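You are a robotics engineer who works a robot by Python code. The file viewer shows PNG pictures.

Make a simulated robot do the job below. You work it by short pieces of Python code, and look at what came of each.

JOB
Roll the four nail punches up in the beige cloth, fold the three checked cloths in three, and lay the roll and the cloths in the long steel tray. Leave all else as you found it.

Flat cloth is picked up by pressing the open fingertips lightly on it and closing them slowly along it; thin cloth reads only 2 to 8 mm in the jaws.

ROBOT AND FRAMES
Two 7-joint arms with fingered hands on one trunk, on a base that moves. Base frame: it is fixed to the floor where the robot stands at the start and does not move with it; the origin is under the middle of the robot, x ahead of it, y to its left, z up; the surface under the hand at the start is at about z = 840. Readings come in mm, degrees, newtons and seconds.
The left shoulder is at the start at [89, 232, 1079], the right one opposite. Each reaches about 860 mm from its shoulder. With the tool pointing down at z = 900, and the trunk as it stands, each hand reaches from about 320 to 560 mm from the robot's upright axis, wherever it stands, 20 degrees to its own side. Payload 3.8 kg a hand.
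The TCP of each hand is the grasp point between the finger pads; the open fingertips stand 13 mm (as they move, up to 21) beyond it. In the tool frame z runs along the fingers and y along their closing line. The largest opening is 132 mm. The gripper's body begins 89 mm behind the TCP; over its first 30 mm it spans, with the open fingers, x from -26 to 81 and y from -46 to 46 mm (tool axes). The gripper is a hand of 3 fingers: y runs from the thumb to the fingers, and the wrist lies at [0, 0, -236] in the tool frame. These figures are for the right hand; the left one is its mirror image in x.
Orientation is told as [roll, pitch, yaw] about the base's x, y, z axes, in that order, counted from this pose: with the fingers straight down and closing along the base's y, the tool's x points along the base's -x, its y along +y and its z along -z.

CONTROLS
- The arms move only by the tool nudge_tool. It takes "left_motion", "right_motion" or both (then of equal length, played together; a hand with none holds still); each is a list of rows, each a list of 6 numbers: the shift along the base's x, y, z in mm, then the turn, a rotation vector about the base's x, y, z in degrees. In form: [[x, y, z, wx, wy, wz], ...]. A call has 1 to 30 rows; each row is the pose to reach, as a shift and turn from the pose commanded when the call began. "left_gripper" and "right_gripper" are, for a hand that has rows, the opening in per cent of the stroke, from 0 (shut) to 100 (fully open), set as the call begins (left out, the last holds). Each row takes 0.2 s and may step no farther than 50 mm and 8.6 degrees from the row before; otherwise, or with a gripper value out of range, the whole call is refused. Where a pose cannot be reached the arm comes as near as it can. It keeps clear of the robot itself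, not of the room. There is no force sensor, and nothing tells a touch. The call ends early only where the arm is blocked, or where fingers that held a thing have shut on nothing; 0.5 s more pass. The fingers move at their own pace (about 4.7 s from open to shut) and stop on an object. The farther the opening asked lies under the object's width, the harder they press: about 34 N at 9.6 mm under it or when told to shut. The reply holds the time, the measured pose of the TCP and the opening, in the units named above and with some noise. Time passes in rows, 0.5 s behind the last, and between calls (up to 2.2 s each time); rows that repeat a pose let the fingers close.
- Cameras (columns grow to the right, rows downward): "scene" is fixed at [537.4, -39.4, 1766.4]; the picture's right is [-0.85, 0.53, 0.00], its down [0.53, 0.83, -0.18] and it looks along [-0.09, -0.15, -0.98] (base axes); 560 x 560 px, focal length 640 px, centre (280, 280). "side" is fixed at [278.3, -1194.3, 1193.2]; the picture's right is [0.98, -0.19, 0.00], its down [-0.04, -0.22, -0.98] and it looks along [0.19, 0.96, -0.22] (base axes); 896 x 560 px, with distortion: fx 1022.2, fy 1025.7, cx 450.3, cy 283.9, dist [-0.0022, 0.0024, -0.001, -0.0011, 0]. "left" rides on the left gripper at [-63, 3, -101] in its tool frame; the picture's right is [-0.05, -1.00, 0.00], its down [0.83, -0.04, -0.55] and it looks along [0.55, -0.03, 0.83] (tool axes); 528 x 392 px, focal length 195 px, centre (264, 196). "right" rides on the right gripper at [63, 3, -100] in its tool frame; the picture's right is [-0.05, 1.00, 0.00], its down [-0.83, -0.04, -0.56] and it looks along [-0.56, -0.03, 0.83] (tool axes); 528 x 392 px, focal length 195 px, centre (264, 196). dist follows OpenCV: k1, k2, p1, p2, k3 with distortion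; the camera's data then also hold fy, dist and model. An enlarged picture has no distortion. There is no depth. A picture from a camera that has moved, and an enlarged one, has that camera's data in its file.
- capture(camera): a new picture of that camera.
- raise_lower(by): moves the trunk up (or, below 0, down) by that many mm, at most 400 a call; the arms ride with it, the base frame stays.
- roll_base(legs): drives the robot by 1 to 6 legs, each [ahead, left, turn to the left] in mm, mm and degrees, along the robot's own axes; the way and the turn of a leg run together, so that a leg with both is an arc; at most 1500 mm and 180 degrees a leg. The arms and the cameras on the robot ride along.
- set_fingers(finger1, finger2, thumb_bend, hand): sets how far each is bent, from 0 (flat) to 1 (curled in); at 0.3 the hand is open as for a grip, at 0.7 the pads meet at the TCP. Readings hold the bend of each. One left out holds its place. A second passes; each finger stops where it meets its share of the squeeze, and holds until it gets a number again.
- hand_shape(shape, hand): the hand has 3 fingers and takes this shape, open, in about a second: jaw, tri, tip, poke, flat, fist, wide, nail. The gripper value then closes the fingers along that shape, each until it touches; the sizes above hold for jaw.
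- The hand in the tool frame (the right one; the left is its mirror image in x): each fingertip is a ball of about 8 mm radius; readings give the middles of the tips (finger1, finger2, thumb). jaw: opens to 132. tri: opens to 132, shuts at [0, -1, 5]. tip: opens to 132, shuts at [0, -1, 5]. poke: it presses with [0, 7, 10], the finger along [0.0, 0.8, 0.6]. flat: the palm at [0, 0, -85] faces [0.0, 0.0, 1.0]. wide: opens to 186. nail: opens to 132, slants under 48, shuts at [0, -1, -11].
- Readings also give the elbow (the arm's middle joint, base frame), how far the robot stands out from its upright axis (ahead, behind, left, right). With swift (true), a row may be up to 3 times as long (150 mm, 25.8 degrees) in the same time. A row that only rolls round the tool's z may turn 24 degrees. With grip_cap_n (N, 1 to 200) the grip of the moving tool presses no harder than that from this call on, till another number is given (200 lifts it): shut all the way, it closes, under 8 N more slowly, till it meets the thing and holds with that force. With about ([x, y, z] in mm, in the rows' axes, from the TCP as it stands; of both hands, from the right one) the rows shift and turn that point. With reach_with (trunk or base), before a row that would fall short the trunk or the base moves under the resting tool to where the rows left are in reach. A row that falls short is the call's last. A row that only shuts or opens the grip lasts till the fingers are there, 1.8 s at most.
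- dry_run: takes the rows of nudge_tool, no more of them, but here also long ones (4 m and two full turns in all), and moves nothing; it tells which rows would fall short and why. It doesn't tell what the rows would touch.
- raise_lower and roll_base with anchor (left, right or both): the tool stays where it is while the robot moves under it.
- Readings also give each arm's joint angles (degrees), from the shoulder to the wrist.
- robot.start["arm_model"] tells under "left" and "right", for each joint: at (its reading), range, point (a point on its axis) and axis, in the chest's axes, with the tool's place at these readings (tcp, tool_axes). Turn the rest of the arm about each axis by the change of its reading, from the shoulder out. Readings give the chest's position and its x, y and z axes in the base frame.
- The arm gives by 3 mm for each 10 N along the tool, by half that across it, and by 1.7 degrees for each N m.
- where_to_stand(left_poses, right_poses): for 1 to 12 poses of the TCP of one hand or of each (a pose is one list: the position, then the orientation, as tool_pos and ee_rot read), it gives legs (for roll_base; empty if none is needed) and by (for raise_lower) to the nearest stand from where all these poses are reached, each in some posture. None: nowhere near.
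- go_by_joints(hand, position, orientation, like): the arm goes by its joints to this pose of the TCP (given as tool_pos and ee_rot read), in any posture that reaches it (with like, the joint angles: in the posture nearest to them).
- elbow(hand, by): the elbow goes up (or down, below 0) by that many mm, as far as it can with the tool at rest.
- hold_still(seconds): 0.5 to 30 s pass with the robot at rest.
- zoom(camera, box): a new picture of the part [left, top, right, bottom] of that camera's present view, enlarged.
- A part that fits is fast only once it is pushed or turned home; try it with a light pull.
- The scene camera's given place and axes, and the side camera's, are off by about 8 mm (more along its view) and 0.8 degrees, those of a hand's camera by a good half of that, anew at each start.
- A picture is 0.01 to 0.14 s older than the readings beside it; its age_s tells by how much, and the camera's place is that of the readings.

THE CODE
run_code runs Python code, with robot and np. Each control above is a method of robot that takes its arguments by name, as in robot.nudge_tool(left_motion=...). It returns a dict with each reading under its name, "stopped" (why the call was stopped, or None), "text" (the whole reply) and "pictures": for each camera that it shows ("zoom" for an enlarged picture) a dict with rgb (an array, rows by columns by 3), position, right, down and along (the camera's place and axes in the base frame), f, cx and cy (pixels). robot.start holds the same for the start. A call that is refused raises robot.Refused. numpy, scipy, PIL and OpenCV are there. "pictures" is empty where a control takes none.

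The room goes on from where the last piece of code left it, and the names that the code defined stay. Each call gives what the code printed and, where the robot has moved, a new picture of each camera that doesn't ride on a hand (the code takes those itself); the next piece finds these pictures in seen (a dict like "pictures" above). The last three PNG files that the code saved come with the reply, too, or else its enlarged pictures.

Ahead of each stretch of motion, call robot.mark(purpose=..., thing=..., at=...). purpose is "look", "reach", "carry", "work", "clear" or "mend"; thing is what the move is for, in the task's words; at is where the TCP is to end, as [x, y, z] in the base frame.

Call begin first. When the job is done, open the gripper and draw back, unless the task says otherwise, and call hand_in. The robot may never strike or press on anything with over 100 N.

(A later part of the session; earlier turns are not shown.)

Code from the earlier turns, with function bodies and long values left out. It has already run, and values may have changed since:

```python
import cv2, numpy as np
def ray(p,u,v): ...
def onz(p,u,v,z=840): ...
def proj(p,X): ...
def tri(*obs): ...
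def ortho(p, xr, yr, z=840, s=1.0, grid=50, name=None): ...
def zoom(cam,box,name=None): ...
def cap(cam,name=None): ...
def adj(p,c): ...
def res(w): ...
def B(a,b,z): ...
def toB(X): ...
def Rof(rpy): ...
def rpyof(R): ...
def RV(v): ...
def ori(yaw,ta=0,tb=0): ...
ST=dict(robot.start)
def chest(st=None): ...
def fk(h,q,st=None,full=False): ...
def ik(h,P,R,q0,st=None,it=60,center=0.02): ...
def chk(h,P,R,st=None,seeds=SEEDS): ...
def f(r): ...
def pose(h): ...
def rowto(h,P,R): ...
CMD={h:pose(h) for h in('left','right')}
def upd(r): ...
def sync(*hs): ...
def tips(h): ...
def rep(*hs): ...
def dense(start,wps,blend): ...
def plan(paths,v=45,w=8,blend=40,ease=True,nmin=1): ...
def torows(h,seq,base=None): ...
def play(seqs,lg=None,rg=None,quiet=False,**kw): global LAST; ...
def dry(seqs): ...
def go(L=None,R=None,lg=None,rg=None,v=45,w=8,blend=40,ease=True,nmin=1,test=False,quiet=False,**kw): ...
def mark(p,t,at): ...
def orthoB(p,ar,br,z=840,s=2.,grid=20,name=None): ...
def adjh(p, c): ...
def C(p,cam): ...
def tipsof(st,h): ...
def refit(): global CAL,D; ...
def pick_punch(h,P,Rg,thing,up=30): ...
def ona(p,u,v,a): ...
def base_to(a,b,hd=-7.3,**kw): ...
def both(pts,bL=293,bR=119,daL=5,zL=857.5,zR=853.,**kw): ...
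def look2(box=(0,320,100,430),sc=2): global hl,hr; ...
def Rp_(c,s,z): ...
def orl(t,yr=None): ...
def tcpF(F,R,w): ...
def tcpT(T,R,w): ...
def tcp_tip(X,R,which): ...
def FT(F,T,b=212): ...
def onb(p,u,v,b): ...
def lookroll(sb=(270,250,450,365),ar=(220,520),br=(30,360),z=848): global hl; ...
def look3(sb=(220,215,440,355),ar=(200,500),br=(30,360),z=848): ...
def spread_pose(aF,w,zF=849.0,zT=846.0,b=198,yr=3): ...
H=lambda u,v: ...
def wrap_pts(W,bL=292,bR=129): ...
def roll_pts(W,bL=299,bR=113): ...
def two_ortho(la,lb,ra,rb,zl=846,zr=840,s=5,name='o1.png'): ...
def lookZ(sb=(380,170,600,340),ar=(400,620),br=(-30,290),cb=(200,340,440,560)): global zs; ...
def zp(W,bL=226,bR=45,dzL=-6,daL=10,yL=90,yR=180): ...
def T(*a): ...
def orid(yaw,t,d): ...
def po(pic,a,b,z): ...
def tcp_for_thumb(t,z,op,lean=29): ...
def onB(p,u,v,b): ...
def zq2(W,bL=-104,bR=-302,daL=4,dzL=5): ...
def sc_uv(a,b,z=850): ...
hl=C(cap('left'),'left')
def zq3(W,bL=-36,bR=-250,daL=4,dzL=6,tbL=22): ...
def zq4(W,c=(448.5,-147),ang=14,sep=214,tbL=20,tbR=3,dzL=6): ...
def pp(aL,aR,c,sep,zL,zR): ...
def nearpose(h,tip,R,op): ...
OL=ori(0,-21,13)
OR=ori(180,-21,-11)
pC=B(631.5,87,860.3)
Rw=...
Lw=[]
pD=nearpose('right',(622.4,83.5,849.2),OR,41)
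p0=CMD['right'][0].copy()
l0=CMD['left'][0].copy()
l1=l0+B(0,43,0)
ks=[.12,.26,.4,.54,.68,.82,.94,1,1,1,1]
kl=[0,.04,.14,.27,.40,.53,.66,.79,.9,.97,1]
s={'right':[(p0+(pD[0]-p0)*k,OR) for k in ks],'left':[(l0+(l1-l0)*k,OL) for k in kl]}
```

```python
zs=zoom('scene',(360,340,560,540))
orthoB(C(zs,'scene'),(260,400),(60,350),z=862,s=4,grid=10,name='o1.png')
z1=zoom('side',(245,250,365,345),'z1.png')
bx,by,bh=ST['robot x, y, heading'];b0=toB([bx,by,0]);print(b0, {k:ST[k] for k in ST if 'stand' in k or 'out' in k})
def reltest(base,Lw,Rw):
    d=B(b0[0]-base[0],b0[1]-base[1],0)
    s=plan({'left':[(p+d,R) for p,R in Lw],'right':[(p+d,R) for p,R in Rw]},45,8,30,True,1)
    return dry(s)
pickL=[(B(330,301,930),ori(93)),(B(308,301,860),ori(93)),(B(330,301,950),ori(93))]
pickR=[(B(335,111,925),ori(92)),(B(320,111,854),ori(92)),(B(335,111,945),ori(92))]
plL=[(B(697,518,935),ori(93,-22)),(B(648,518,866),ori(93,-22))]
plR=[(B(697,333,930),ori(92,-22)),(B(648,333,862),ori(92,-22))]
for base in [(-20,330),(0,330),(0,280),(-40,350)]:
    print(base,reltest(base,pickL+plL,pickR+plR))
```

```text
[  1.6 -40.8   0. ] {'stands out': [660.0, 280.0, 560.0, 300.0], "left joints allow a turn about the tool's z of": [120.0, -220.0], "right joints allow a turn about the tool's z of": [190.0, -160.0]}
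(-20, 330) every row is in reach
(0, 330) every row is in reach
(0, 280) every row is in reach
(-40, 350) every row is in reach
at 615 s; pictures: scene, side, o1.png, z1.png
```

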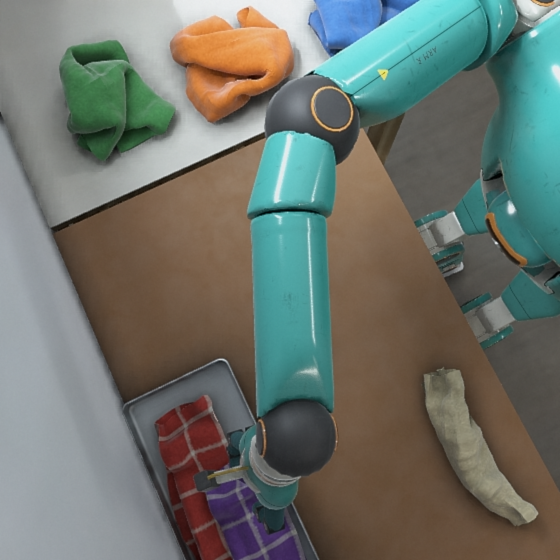

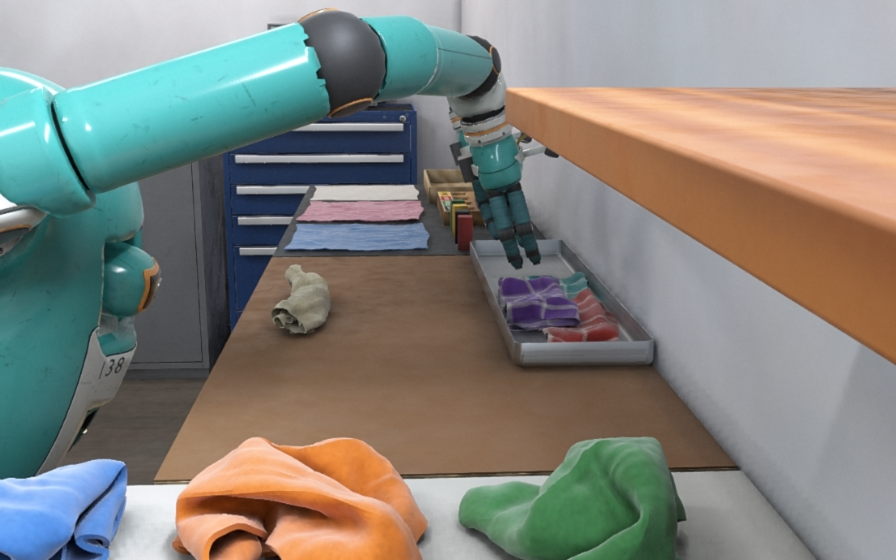

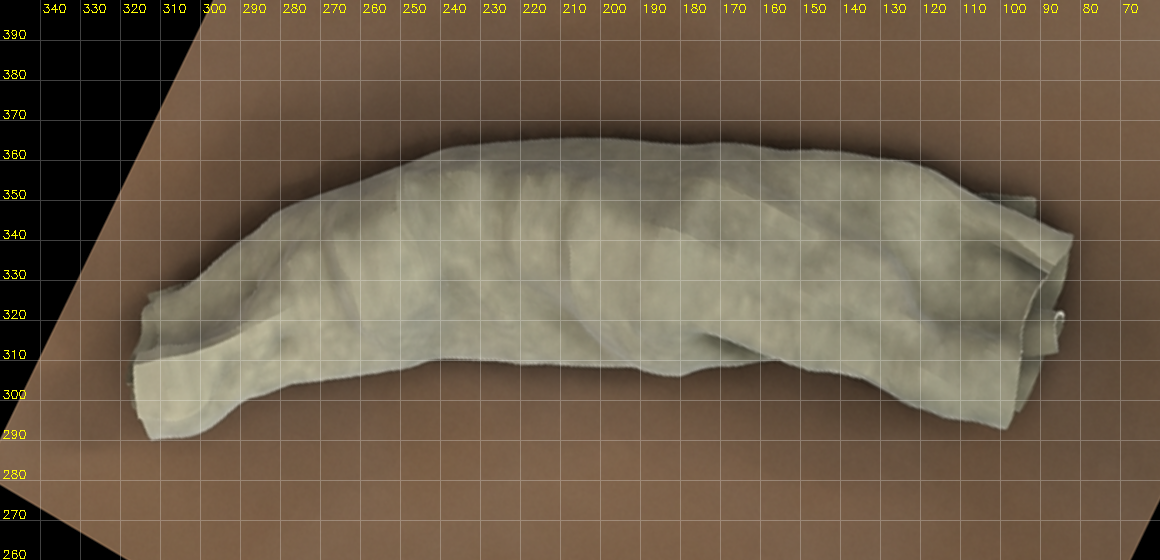

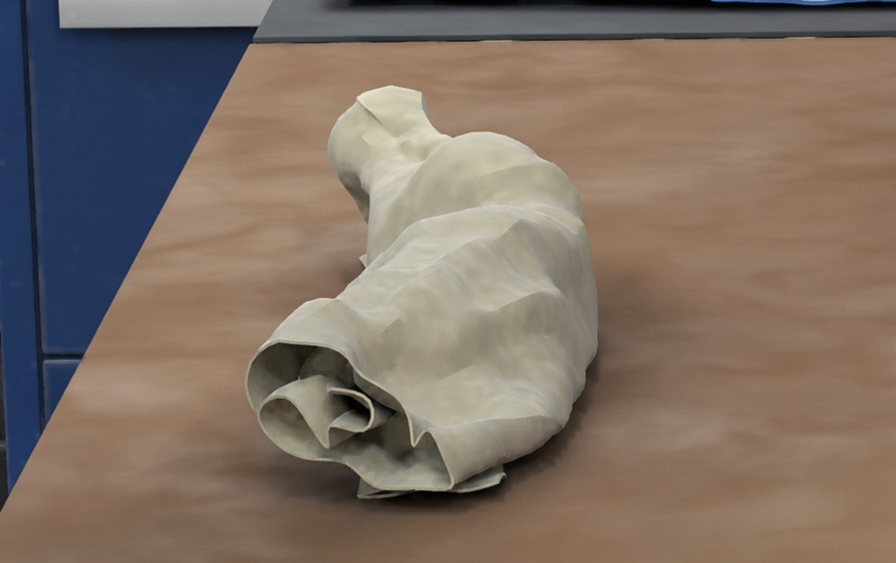

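```python
base=(-20,325)
d=B(b0[0]-base[0],b0[1]-base[1],0)
mark('reach','beige roll',B(314,301,935))
go(L=[(B(314,301,935)+d,ori(93))],R=[(B(323,111,930)+d,ori(92))],lg=68,rg=72,v=45,w=8)
print({k:ST[k] for k in ST if 'elbow' in k or 'stands' in k})
base_to(*base)
look2()
```

```text
left t 618.5 tcp [335.1 -64.2 935.6] err [-0.5  0.6  0.6] [-0.   0.2  0.2] open 66.9 q [142, 42, -86, 119, -66, 77, 106] 
   tips [[294.0, -53.9, 930.3], [294.2, -77.9, 930.7], [378.4, -62.2, 931.7]] tipz [5.4 5.  3.7]
right t 618.5 tcp [ 344.5 -254.6  930.8] err [-0.1  0.2  0.8] [ 0.  -0.2  0. ] open 71.4 q [148, 90, -104, 140, -68, 79, 72] 
   tips [[301.7, -268.4, 925.9], [300.1, -243.6, 926.0], [389.8, -252.8, 927.1]] tipz [4.7 4.6 3.9]
{'left_elbow': [401.8, 177.2, 1227.2], 'right_elbow': [167.0, -556.1, 1212.1], 'stands out': [450.0, 280.0, 330.0, 560.0]}
[-21.281456642094856, 365.84624728033907, -0.09999999999999964] None [-21.5 325.1   0. ] [20.0, 325.2, -7.2]
left t 622.1 tcp [313.4 302.9 935.4] err [0. 0. 0.] [0. 0. 0.] open 66.9 q [142, 42, -86, 119, -66, 77, 106] 
   tips [[272.3, 313.3, 930.1], [272.4, 289.2, 930.6], [356.7, 304.8, 931.5]] tipz [5.4 5.  3.7]
right t 622.1 tcp [322.6 112.9 930.6] err [0. 0. 0.] [0. 0. 0.] open 71.4 q [148, 90, -104, 140, -68, 79, 72] 
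   tips [[279.8, 99.0, 925.8], [278.2, 123.8, 925.8], [367.8, 114.8, 926.9]] tipz [4.7 4.6 3.9]
at 622 s; pictures: scene, side, h.png
```

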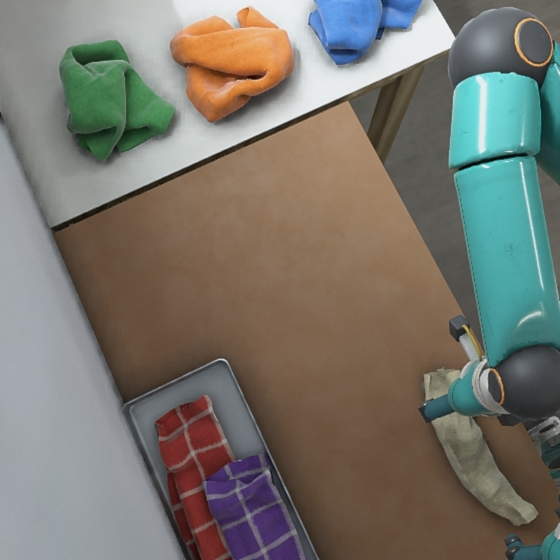

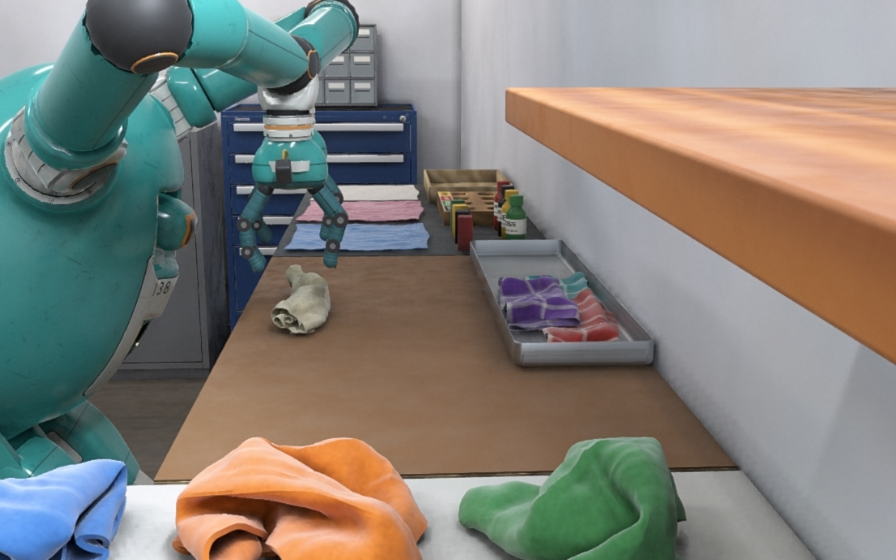

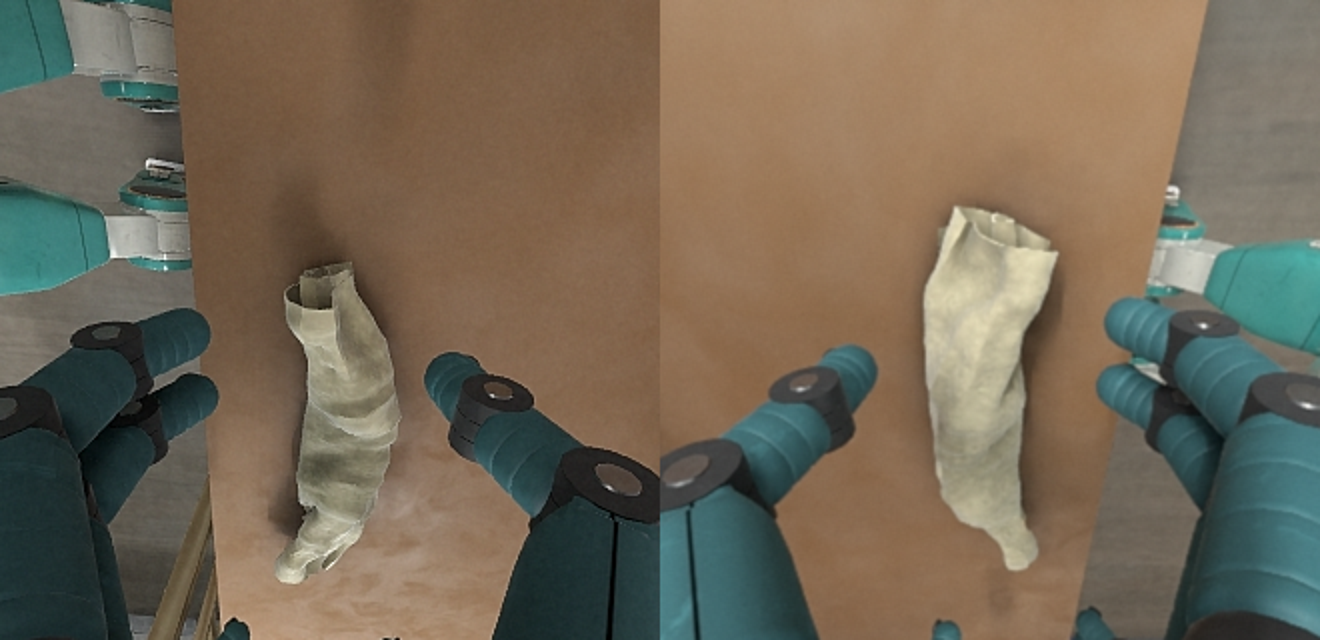

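```python
two_ortho((260,390),(220,350),(260,390),(60,190),zl=868,zr=858,s=5)
zl=zoom('left',(200,100,340,240),'zl.png');zr=zoom('right',(200,80,340,220),'zr.png')
```

```text
at 622 s; pictures: o1.png, zl.png, zr.png
```

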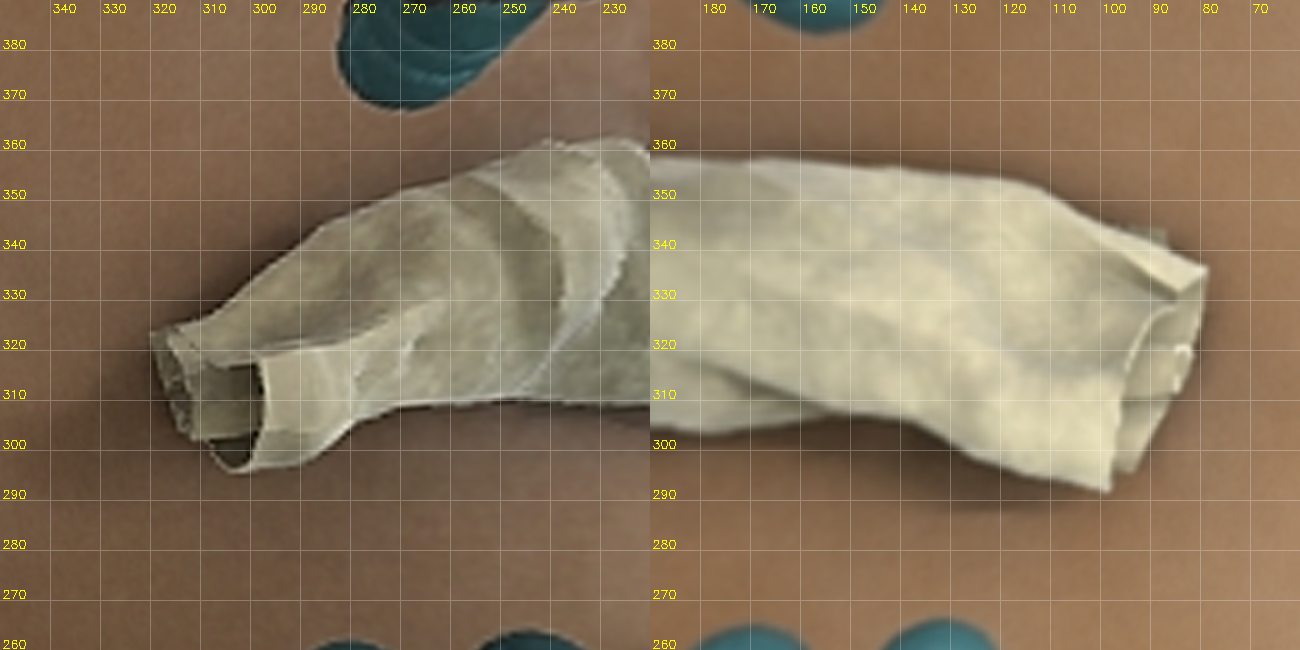

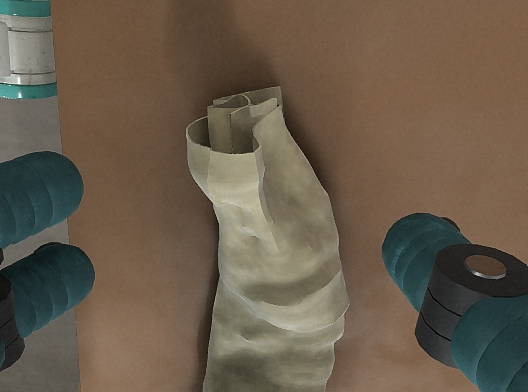

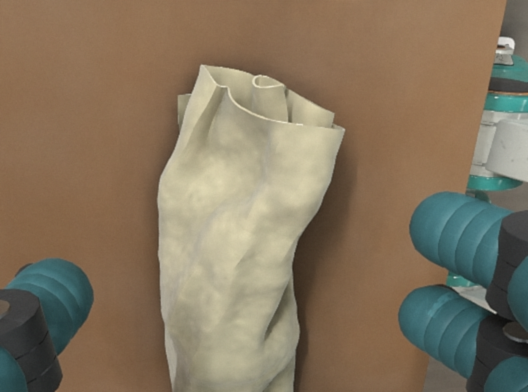

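```python
mark('reach','beige roll',B(317,296,860))
go(L=[(B(317,296,900),ori(93)),(B(317,296,860),ori(93))],R=[(B(323,110,895),ori(92)),(B(323,110,854),ori(92))],v=22,w=5,blend=15)
look2()
z1=zoom('side',(225,230,385,350),'z1.png')
```

```text
left t 623.7 tcp [316.6 295.2 859.9] err [-0.4 -0.8 -0.1] [-0.   0.2  0.1] open 66.9 q [135, 38, -92, 120, -77, 71, 110] 
   tips [[275.5, 305.6, 854.6], [275.6, 281.6, 855.0], [359.9, 297.2, 856.0]] tipz [5.4 5.  3.7]
right t 623.7 tcp [322.8 109.2 853.5] err [-0.2 -0.8 -0.5] [ 0.  -0.2  0.2] open 71.4 q [136, 88, -108, 143, -83, 70, 76] 
   tips [[280.1, 95.3, 848.6], [278.4, 120.0, 848.7], [368.1, 111.1, 849.8]] tipz [4.7 4.6 3.9]
at 624 s; pictures: scene, side, h.png, z1.png
```

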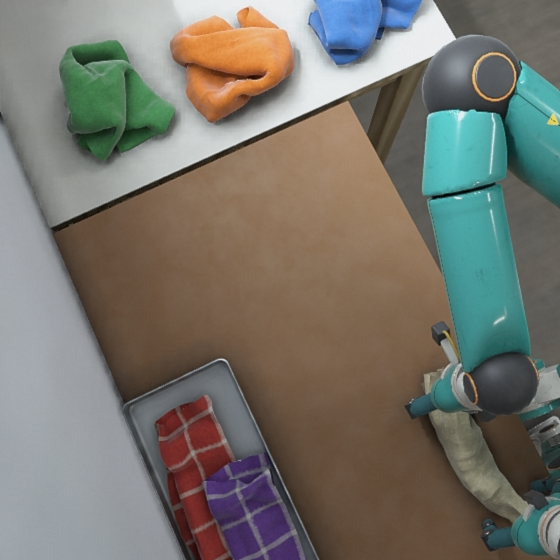

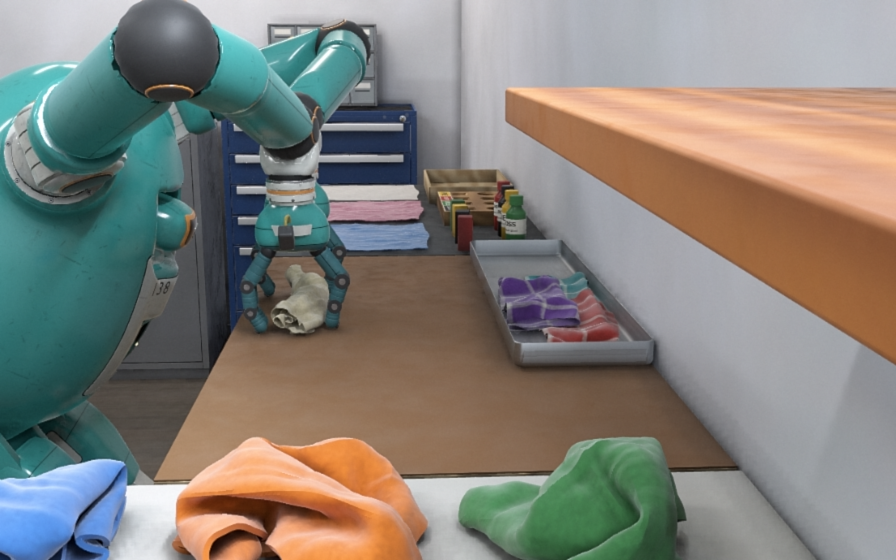

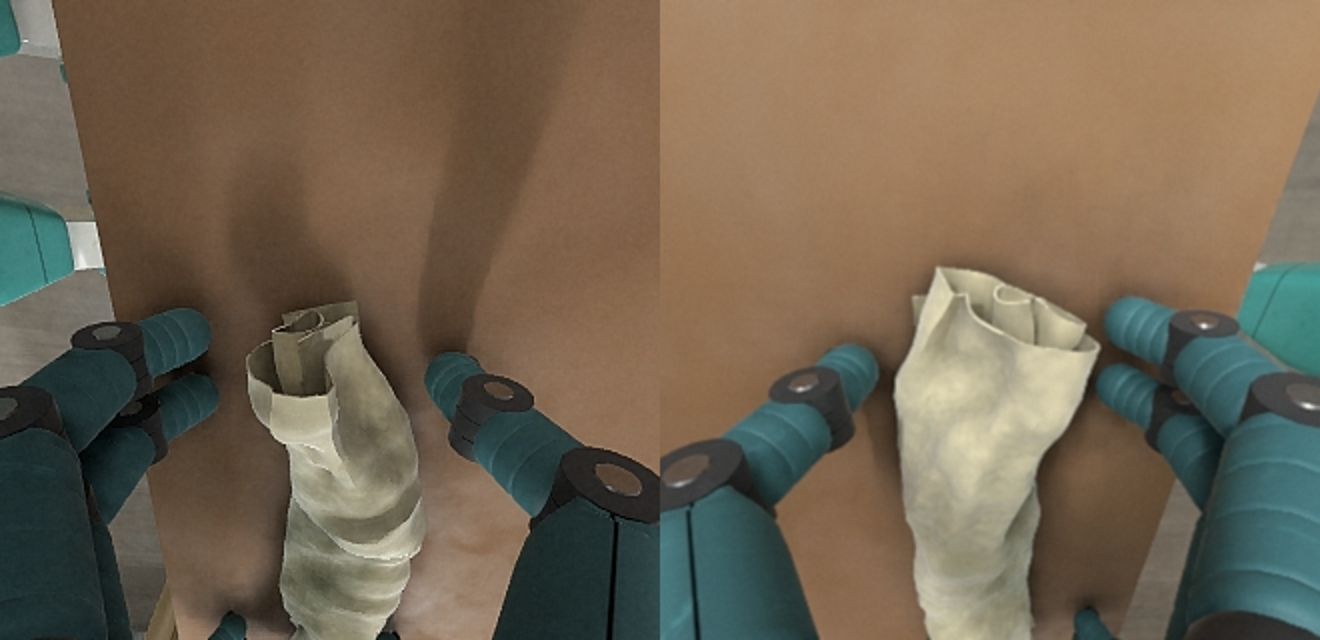

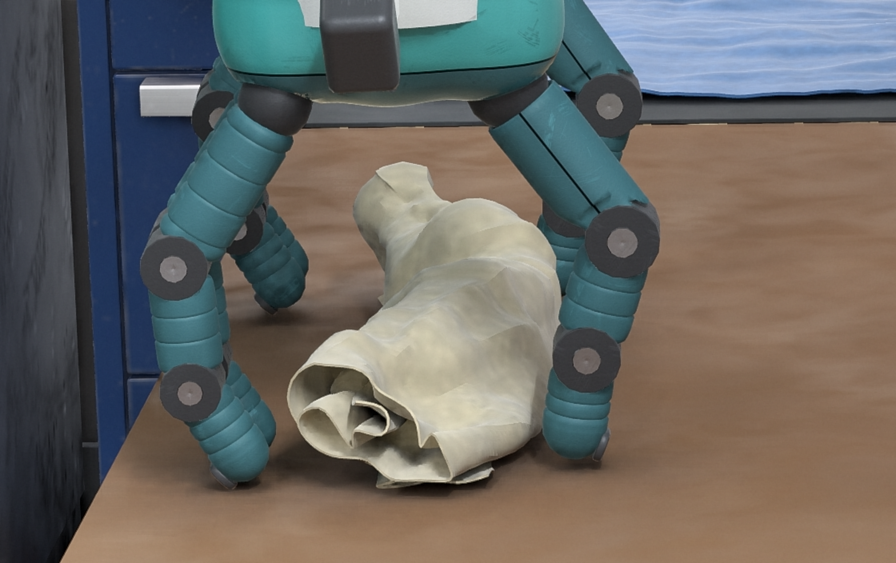

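```python
z2=zoom('left',(200,130,320,250),'zl2.png')
HL=C(hl,'left');ZL=C(zl,'left')
for a,b in [((208,106),(236,166.5)),((256,152),(265,197.5)),((280,88),(278,151)),((246,96),(260,156)),((276,100),(278.5,159))]:
    r=tri((ZL,*a),(HL,*b));print(r if not isinstance(r,tuple) else (toB(r[0]),r[1:]), toB(r) if not isinstance(r,tuple) else '')
```

```text
(array([301.8, 311.6, 867.1]), ([0.1, 0.1],)) 
(array([317.7, 304.6, 883.5]), ([0.2, 0.2],)) 
(array([326.1, 311.3, 836.8]), ([0.0, 0.0],)) 
(array([314.2, 308.7, 842.1]), ([0.1, 0.1],)) 
(array([324.9, 311.1, 850.3]), ([0.7, 0.7],))
at 624 s; pictures: zl2.png
```

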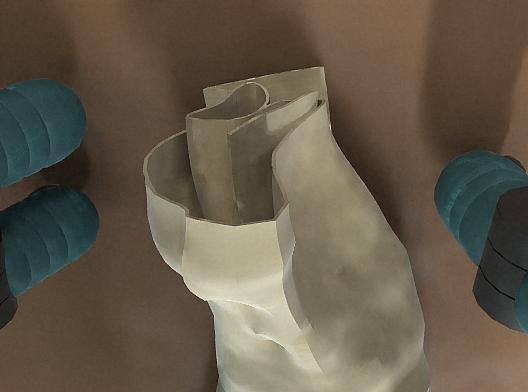

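```python
mark('reach','beige roll',B(317,292,860.5))
s={'left':[(B(317,296-4*min(1,(k+1)/3),860.5),ori(93)) for k in range(13)],'right':[(B(323,110,854.5),ori(92)) for k in range(13)]}
play(s,lg=0,rg=0,grip_cap_n=20)
look2()
z1=zoom('side',(225,230,385,350),'z1.png')
```

```text
left t 626.8 tcp [316.9 291.2 860.9] err [-0.1 -0.8  0.4] [-0.   0.2  0. ] open 0.0 q [135, 37, -92, 119, -76, 71, 110] 
   tips [[309.5, 303.2, 853.4], [310.3, 278.5, 854.1], [326.1, 292.2, 855.3]] tipz [7.5 6.8 5.6]
right t 626.8 tcp [322.4 109.4 855.5] err [-0.6 -0.6  1. ] [ 0.  -0.2  0.2] open 0.0 q [136, 88, -108, 143, -82, 70, 76] 
   tips [[317.8, 97.7, 848.6], [314.4, 121.1, 848.6], [333.7, 109.4, 849.6]] tipz [6.9 6.9 5.9]
at 627 s; pictures: scene, side, h.png, z1.png
```

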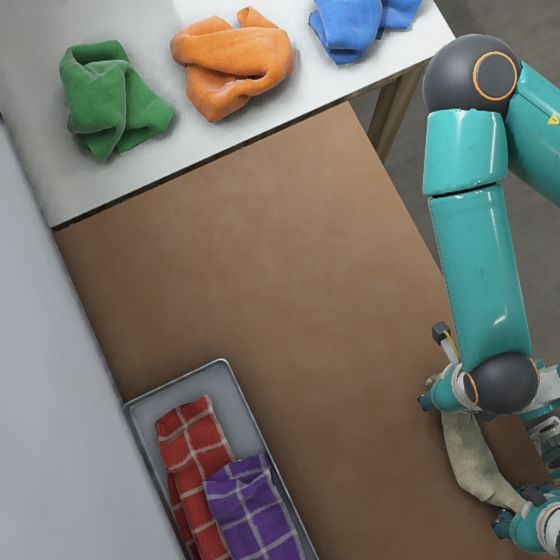

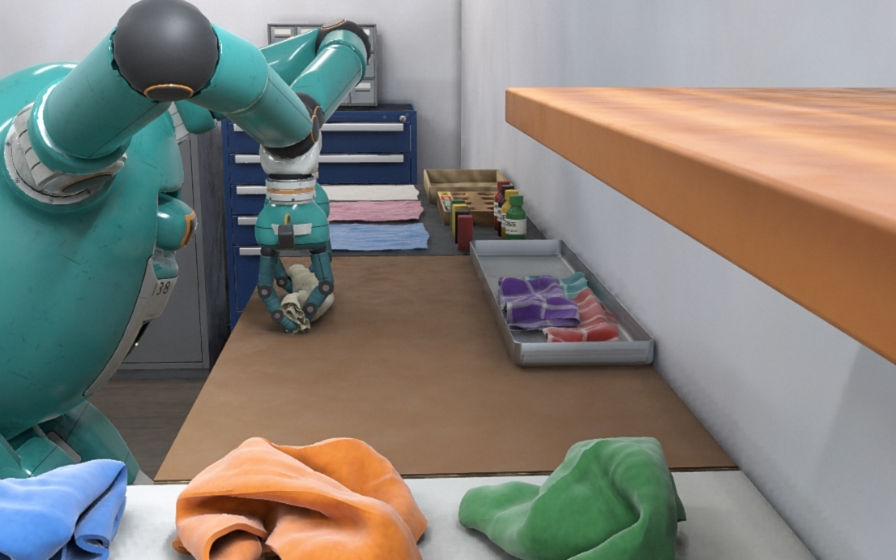

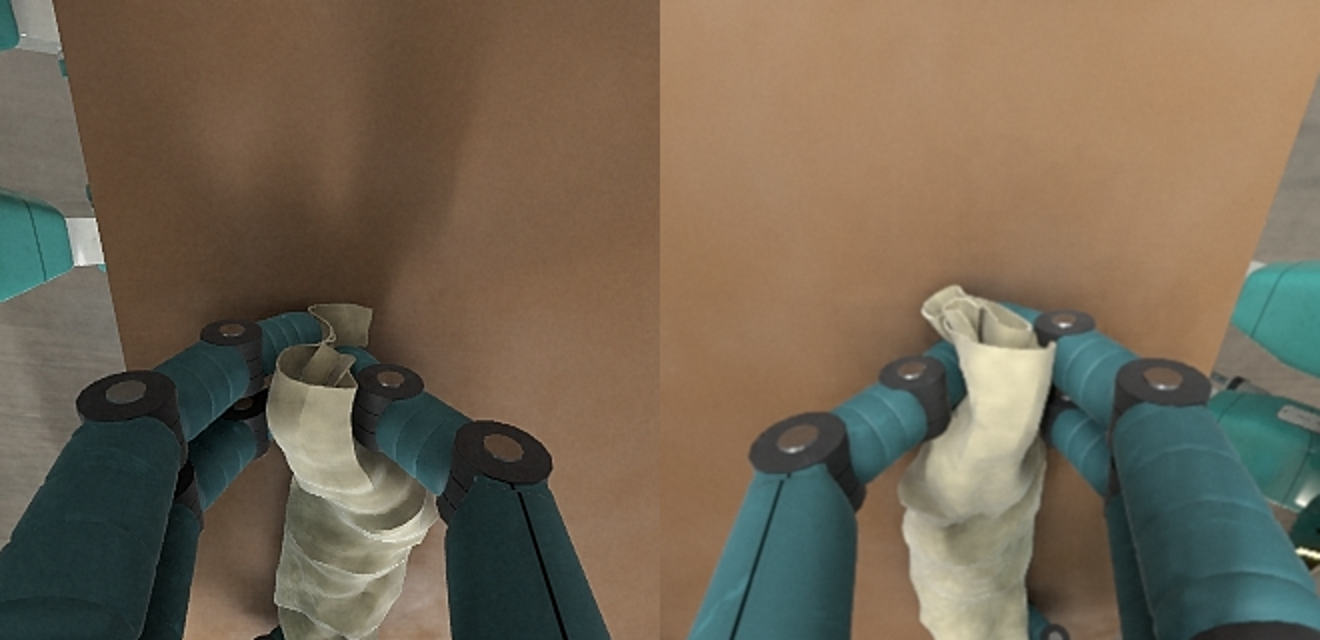

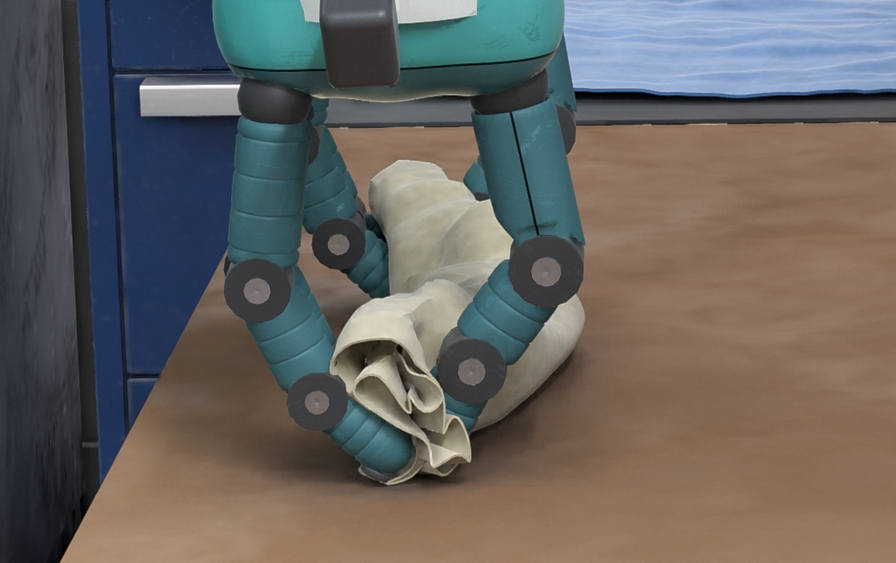

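```python
mark('carry','beige roll',B(345,300,935))
go(L=[(B(323,292,890),ori(93)),(B(345,300,935),ori(93,-2))],R=[(B(328,110,884),ori(92)),(B(347,118,929),ori(92,-2))],v=12,w=4,blend=20)
look2()
z1=zoom('side',(235,200,415,340),'z1.png')
```

```text
left t 629.4 tcp [344.5 299.  934.8] err [-0.5 -1.  -0.2] [-0.   0.1  0. ] open 0.0 q [141, 42, -87, 115, -68, 78, 102] 
   tips [[336.4, 310.9, 928.6], [338.8, 287.1, 928.2], [352.3, 299.7, 929.0]] tipz [5.9 6.4 6.1]
right t 629.4 tcp [347.1 117.2 928.7] err [ 0.1 -0.8 -0.3] [ 0.2  0.  -0.2] open 0.0 q [146, 88, -103, 137, -70, 78, 71] 
   tips [[342.1, 105.4, 922.7], [340.1, 129.1, 922.6], [355.3, 117.3, 924.4]] tipz [5.8 5.9 4.6]
at 629 s; pictures: scene, side, h.png, z1.png
```

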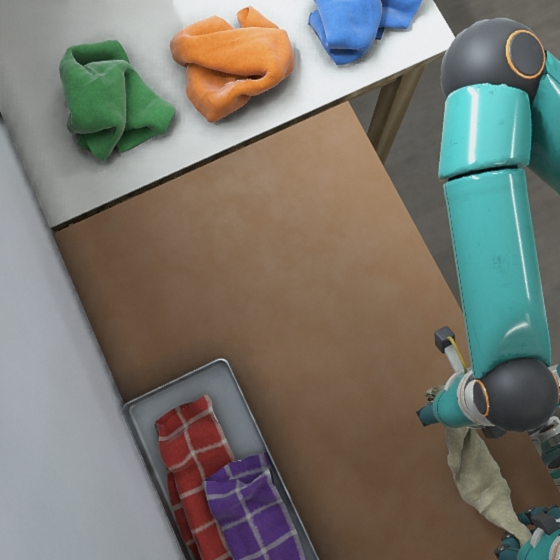

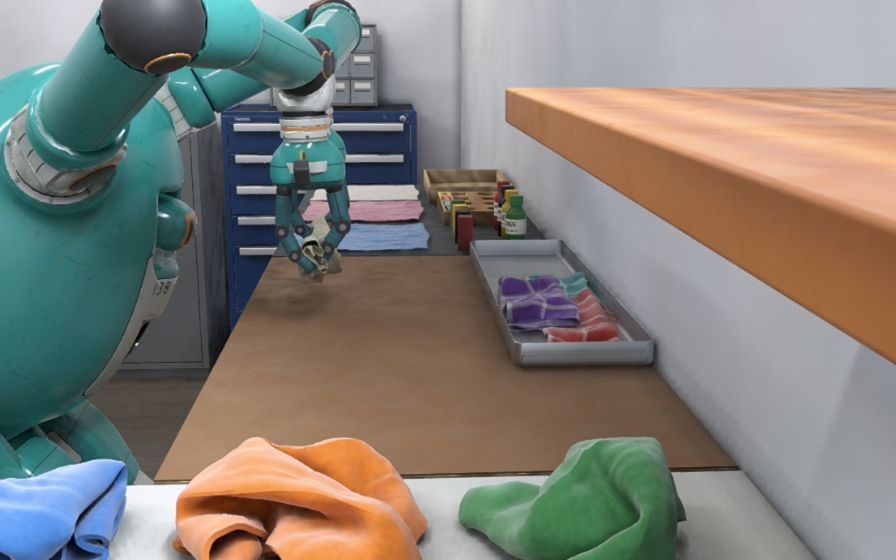

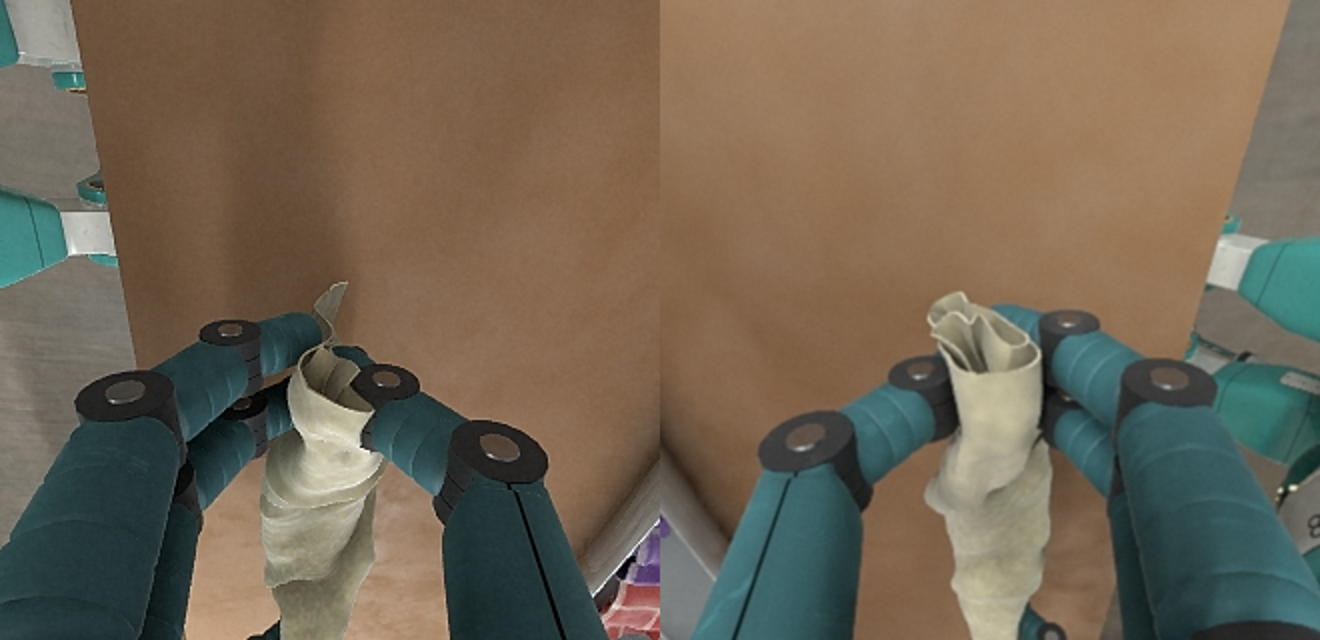

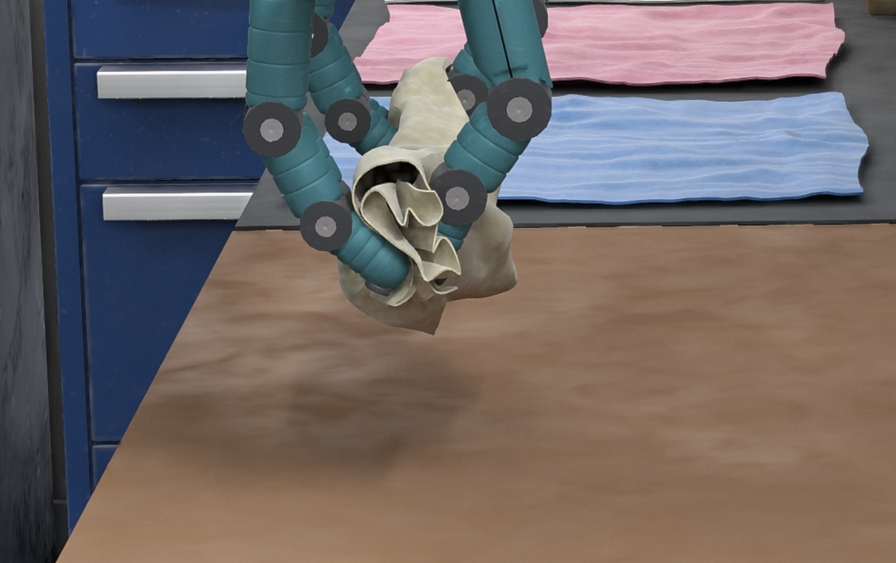

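```python
mark('carry','beige roll',B(684,508,925))
go(L=[(B(560,440,948),ori(93,-12)),(B(684,508,925),ori(93,-18))],R=[(B(561,258,942),ori(92,-12)),(B(684,326,920),ori(92,-18))],v=28,w=5,blend=60)
look2(box=(0,360,40,488),sc=1.5)
z1=zoom('side',(450,170,650,360),'z1.png')
two_ortho((560,760),(420,620),(560,760),(220,420),zl=847,zr=845,s=3.3)
```

```text
left t 633.3 tcp [683.6 506.4 924.3] err [-0.4 -1.6 -0.7] [ 0.   0.2 -0.2] open 0.0 q [126, 54, -92, 67, -84, 73, 44] 
   tips [[678.6, 518.5, 916.2], [679.9, 494.5, 916.4], [692.7, 507.0, 920.8]] tipz [6.2 6.4 6.1]
right t 633.3 tcp [683.5 325.2 919.7] err [-0.5 -0.8 -0.3] [-0.1  0.3  0.2] open 0.0 q [132, 26, -99, 46, -77, 73, 45] 
   tips [[680.4, 313.4, 912.6], [678.3, 337.0, 911.8], [692.5, 325.4, 917.8]] tipz [5.8 5.9 4.6]
at 634 s; pictures: scene, side, h.png, z1.png, o1.png
```

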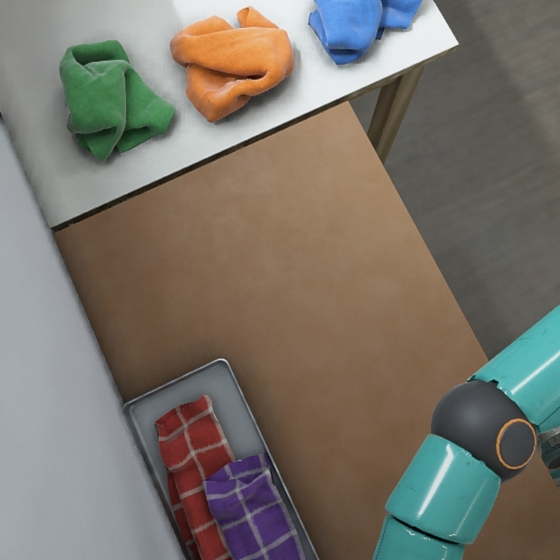

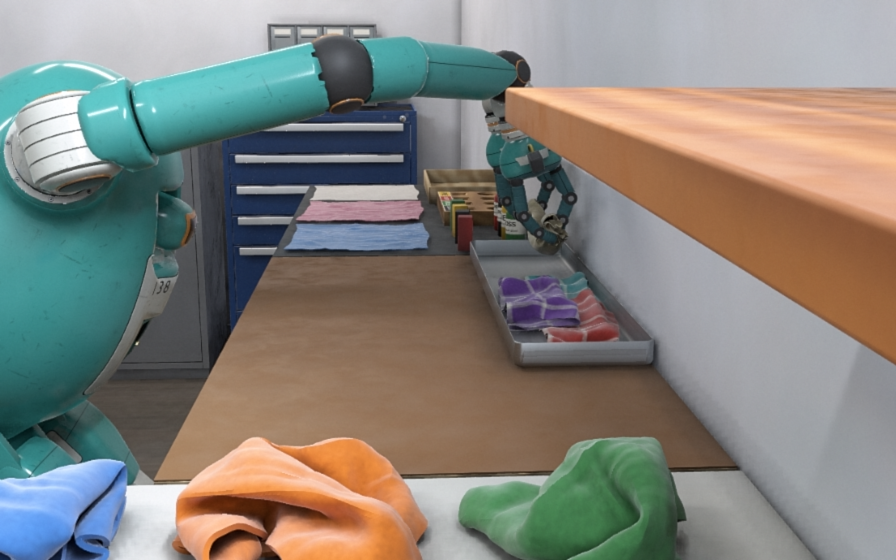

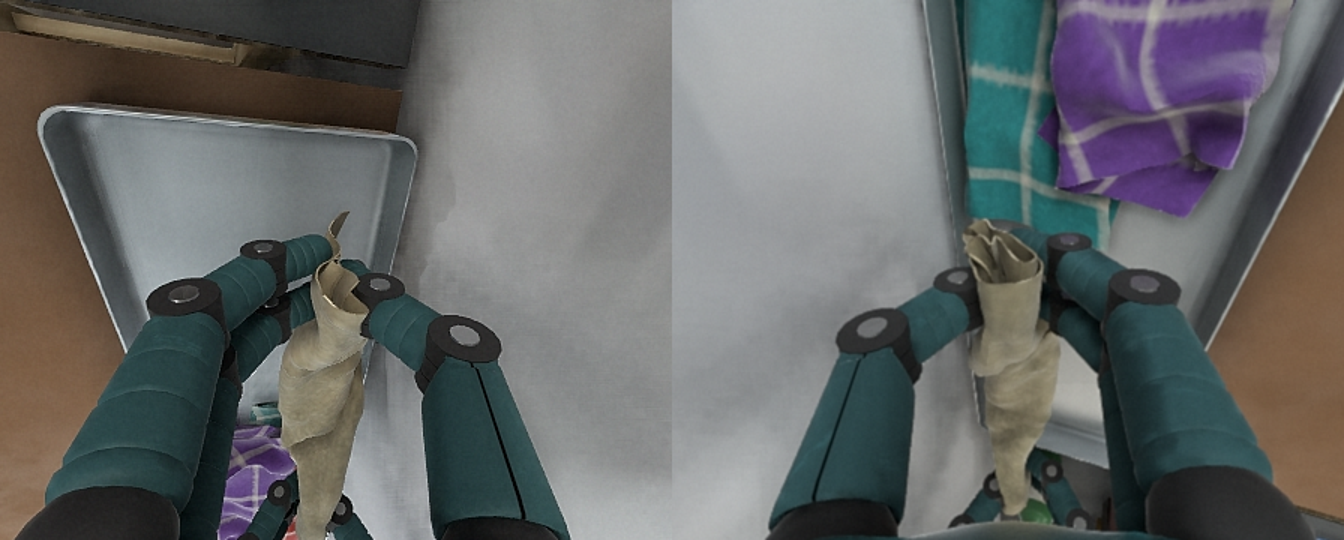

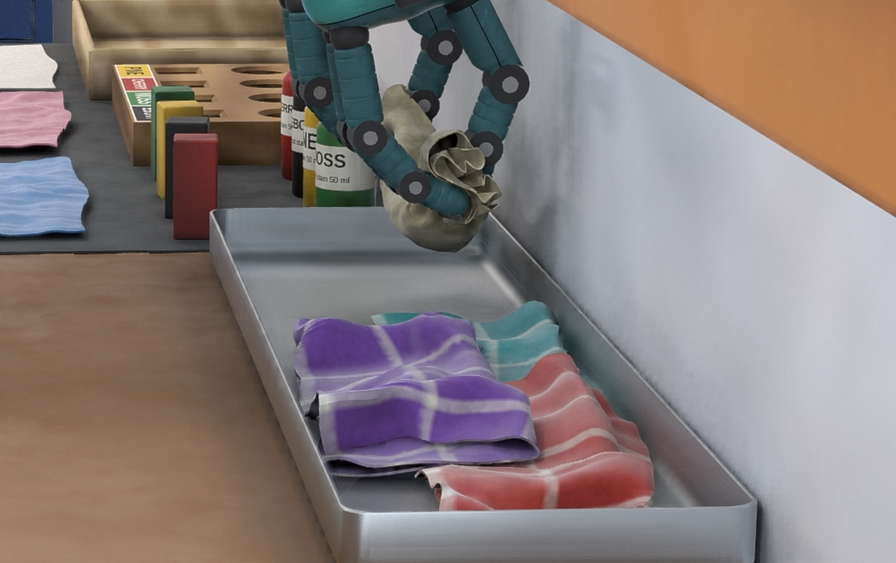

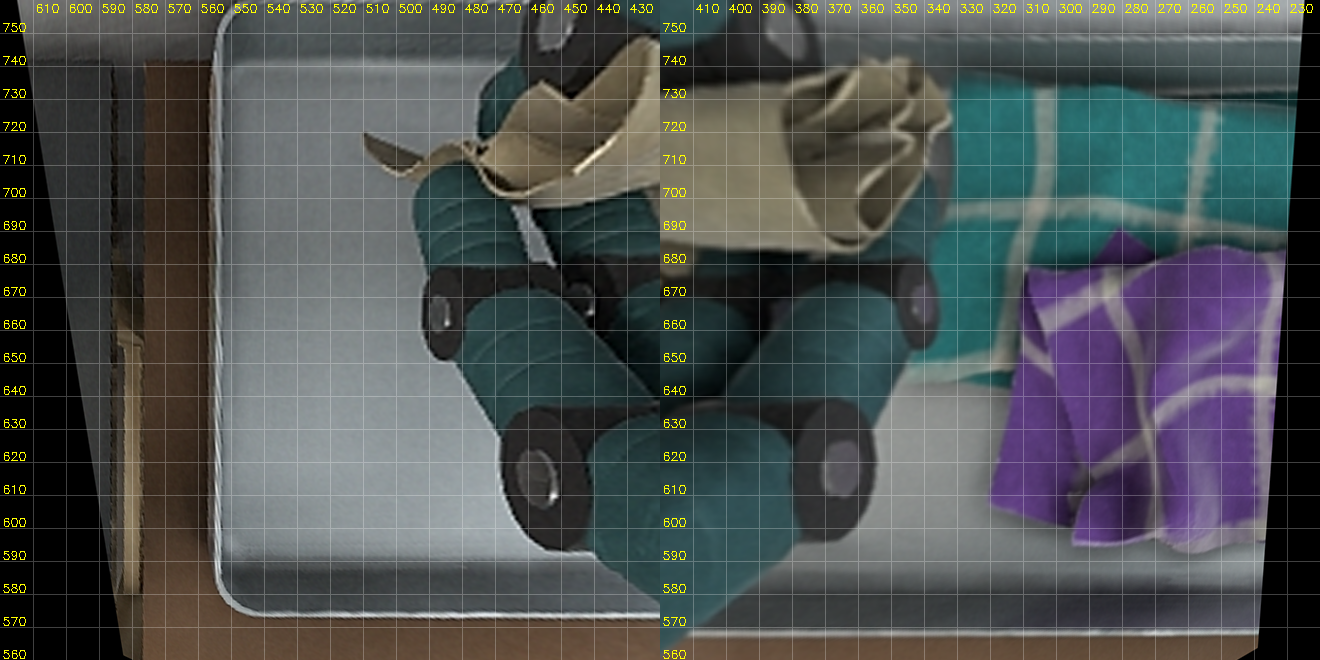

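```python
mark('carry','beige roll',B(664,521,865))
go(L=[(B(686,520,897),ori(93,-18)),(B(676,521,877),ori(93,-20)),(B(664,521,865),ori(93,-22))],
   R=[(B(684,338,893),ori(92,-18)),(B(673,339,874),ori(92,-20)),(B(661,339,863),ori(92,-22))],v=12,w=4,blend=12)
look2(box=(0,360,40,488),sc=1.5)
z1=zoom('side',(470,190,630,340),'z1.png')
```

```text
left t 636.1 tcp [663.7 520.2 865.8] err [-0.3 -0.8  0.8] [ 0.   0.2 -0.1] open 0.0 q [122, 60, -95, 81, -92, 64, 54] 
   tips [[659.3, 532.4, 857.4], [660.6, 508.3, 857.7], [673.0, 520.9, 863.0]] tipz [6.2 6.4 6.1]
right t 636.1 tcp [661.  337.8 863.5] err [ 0.  -1.2  0.5] [ 0.1  0.2 -0.1] open 0.0 q [131, 29, -104, 62, -83, 63, 60] 
   tips [[658.4, 326.1, 856.2], [655.7, 349.6, 856.6], [670.2, 338.0, 862.2]] tipz [5.8 4.5 4.6]
at 637 s; pictures: scene, side, h.png, z1.png
```

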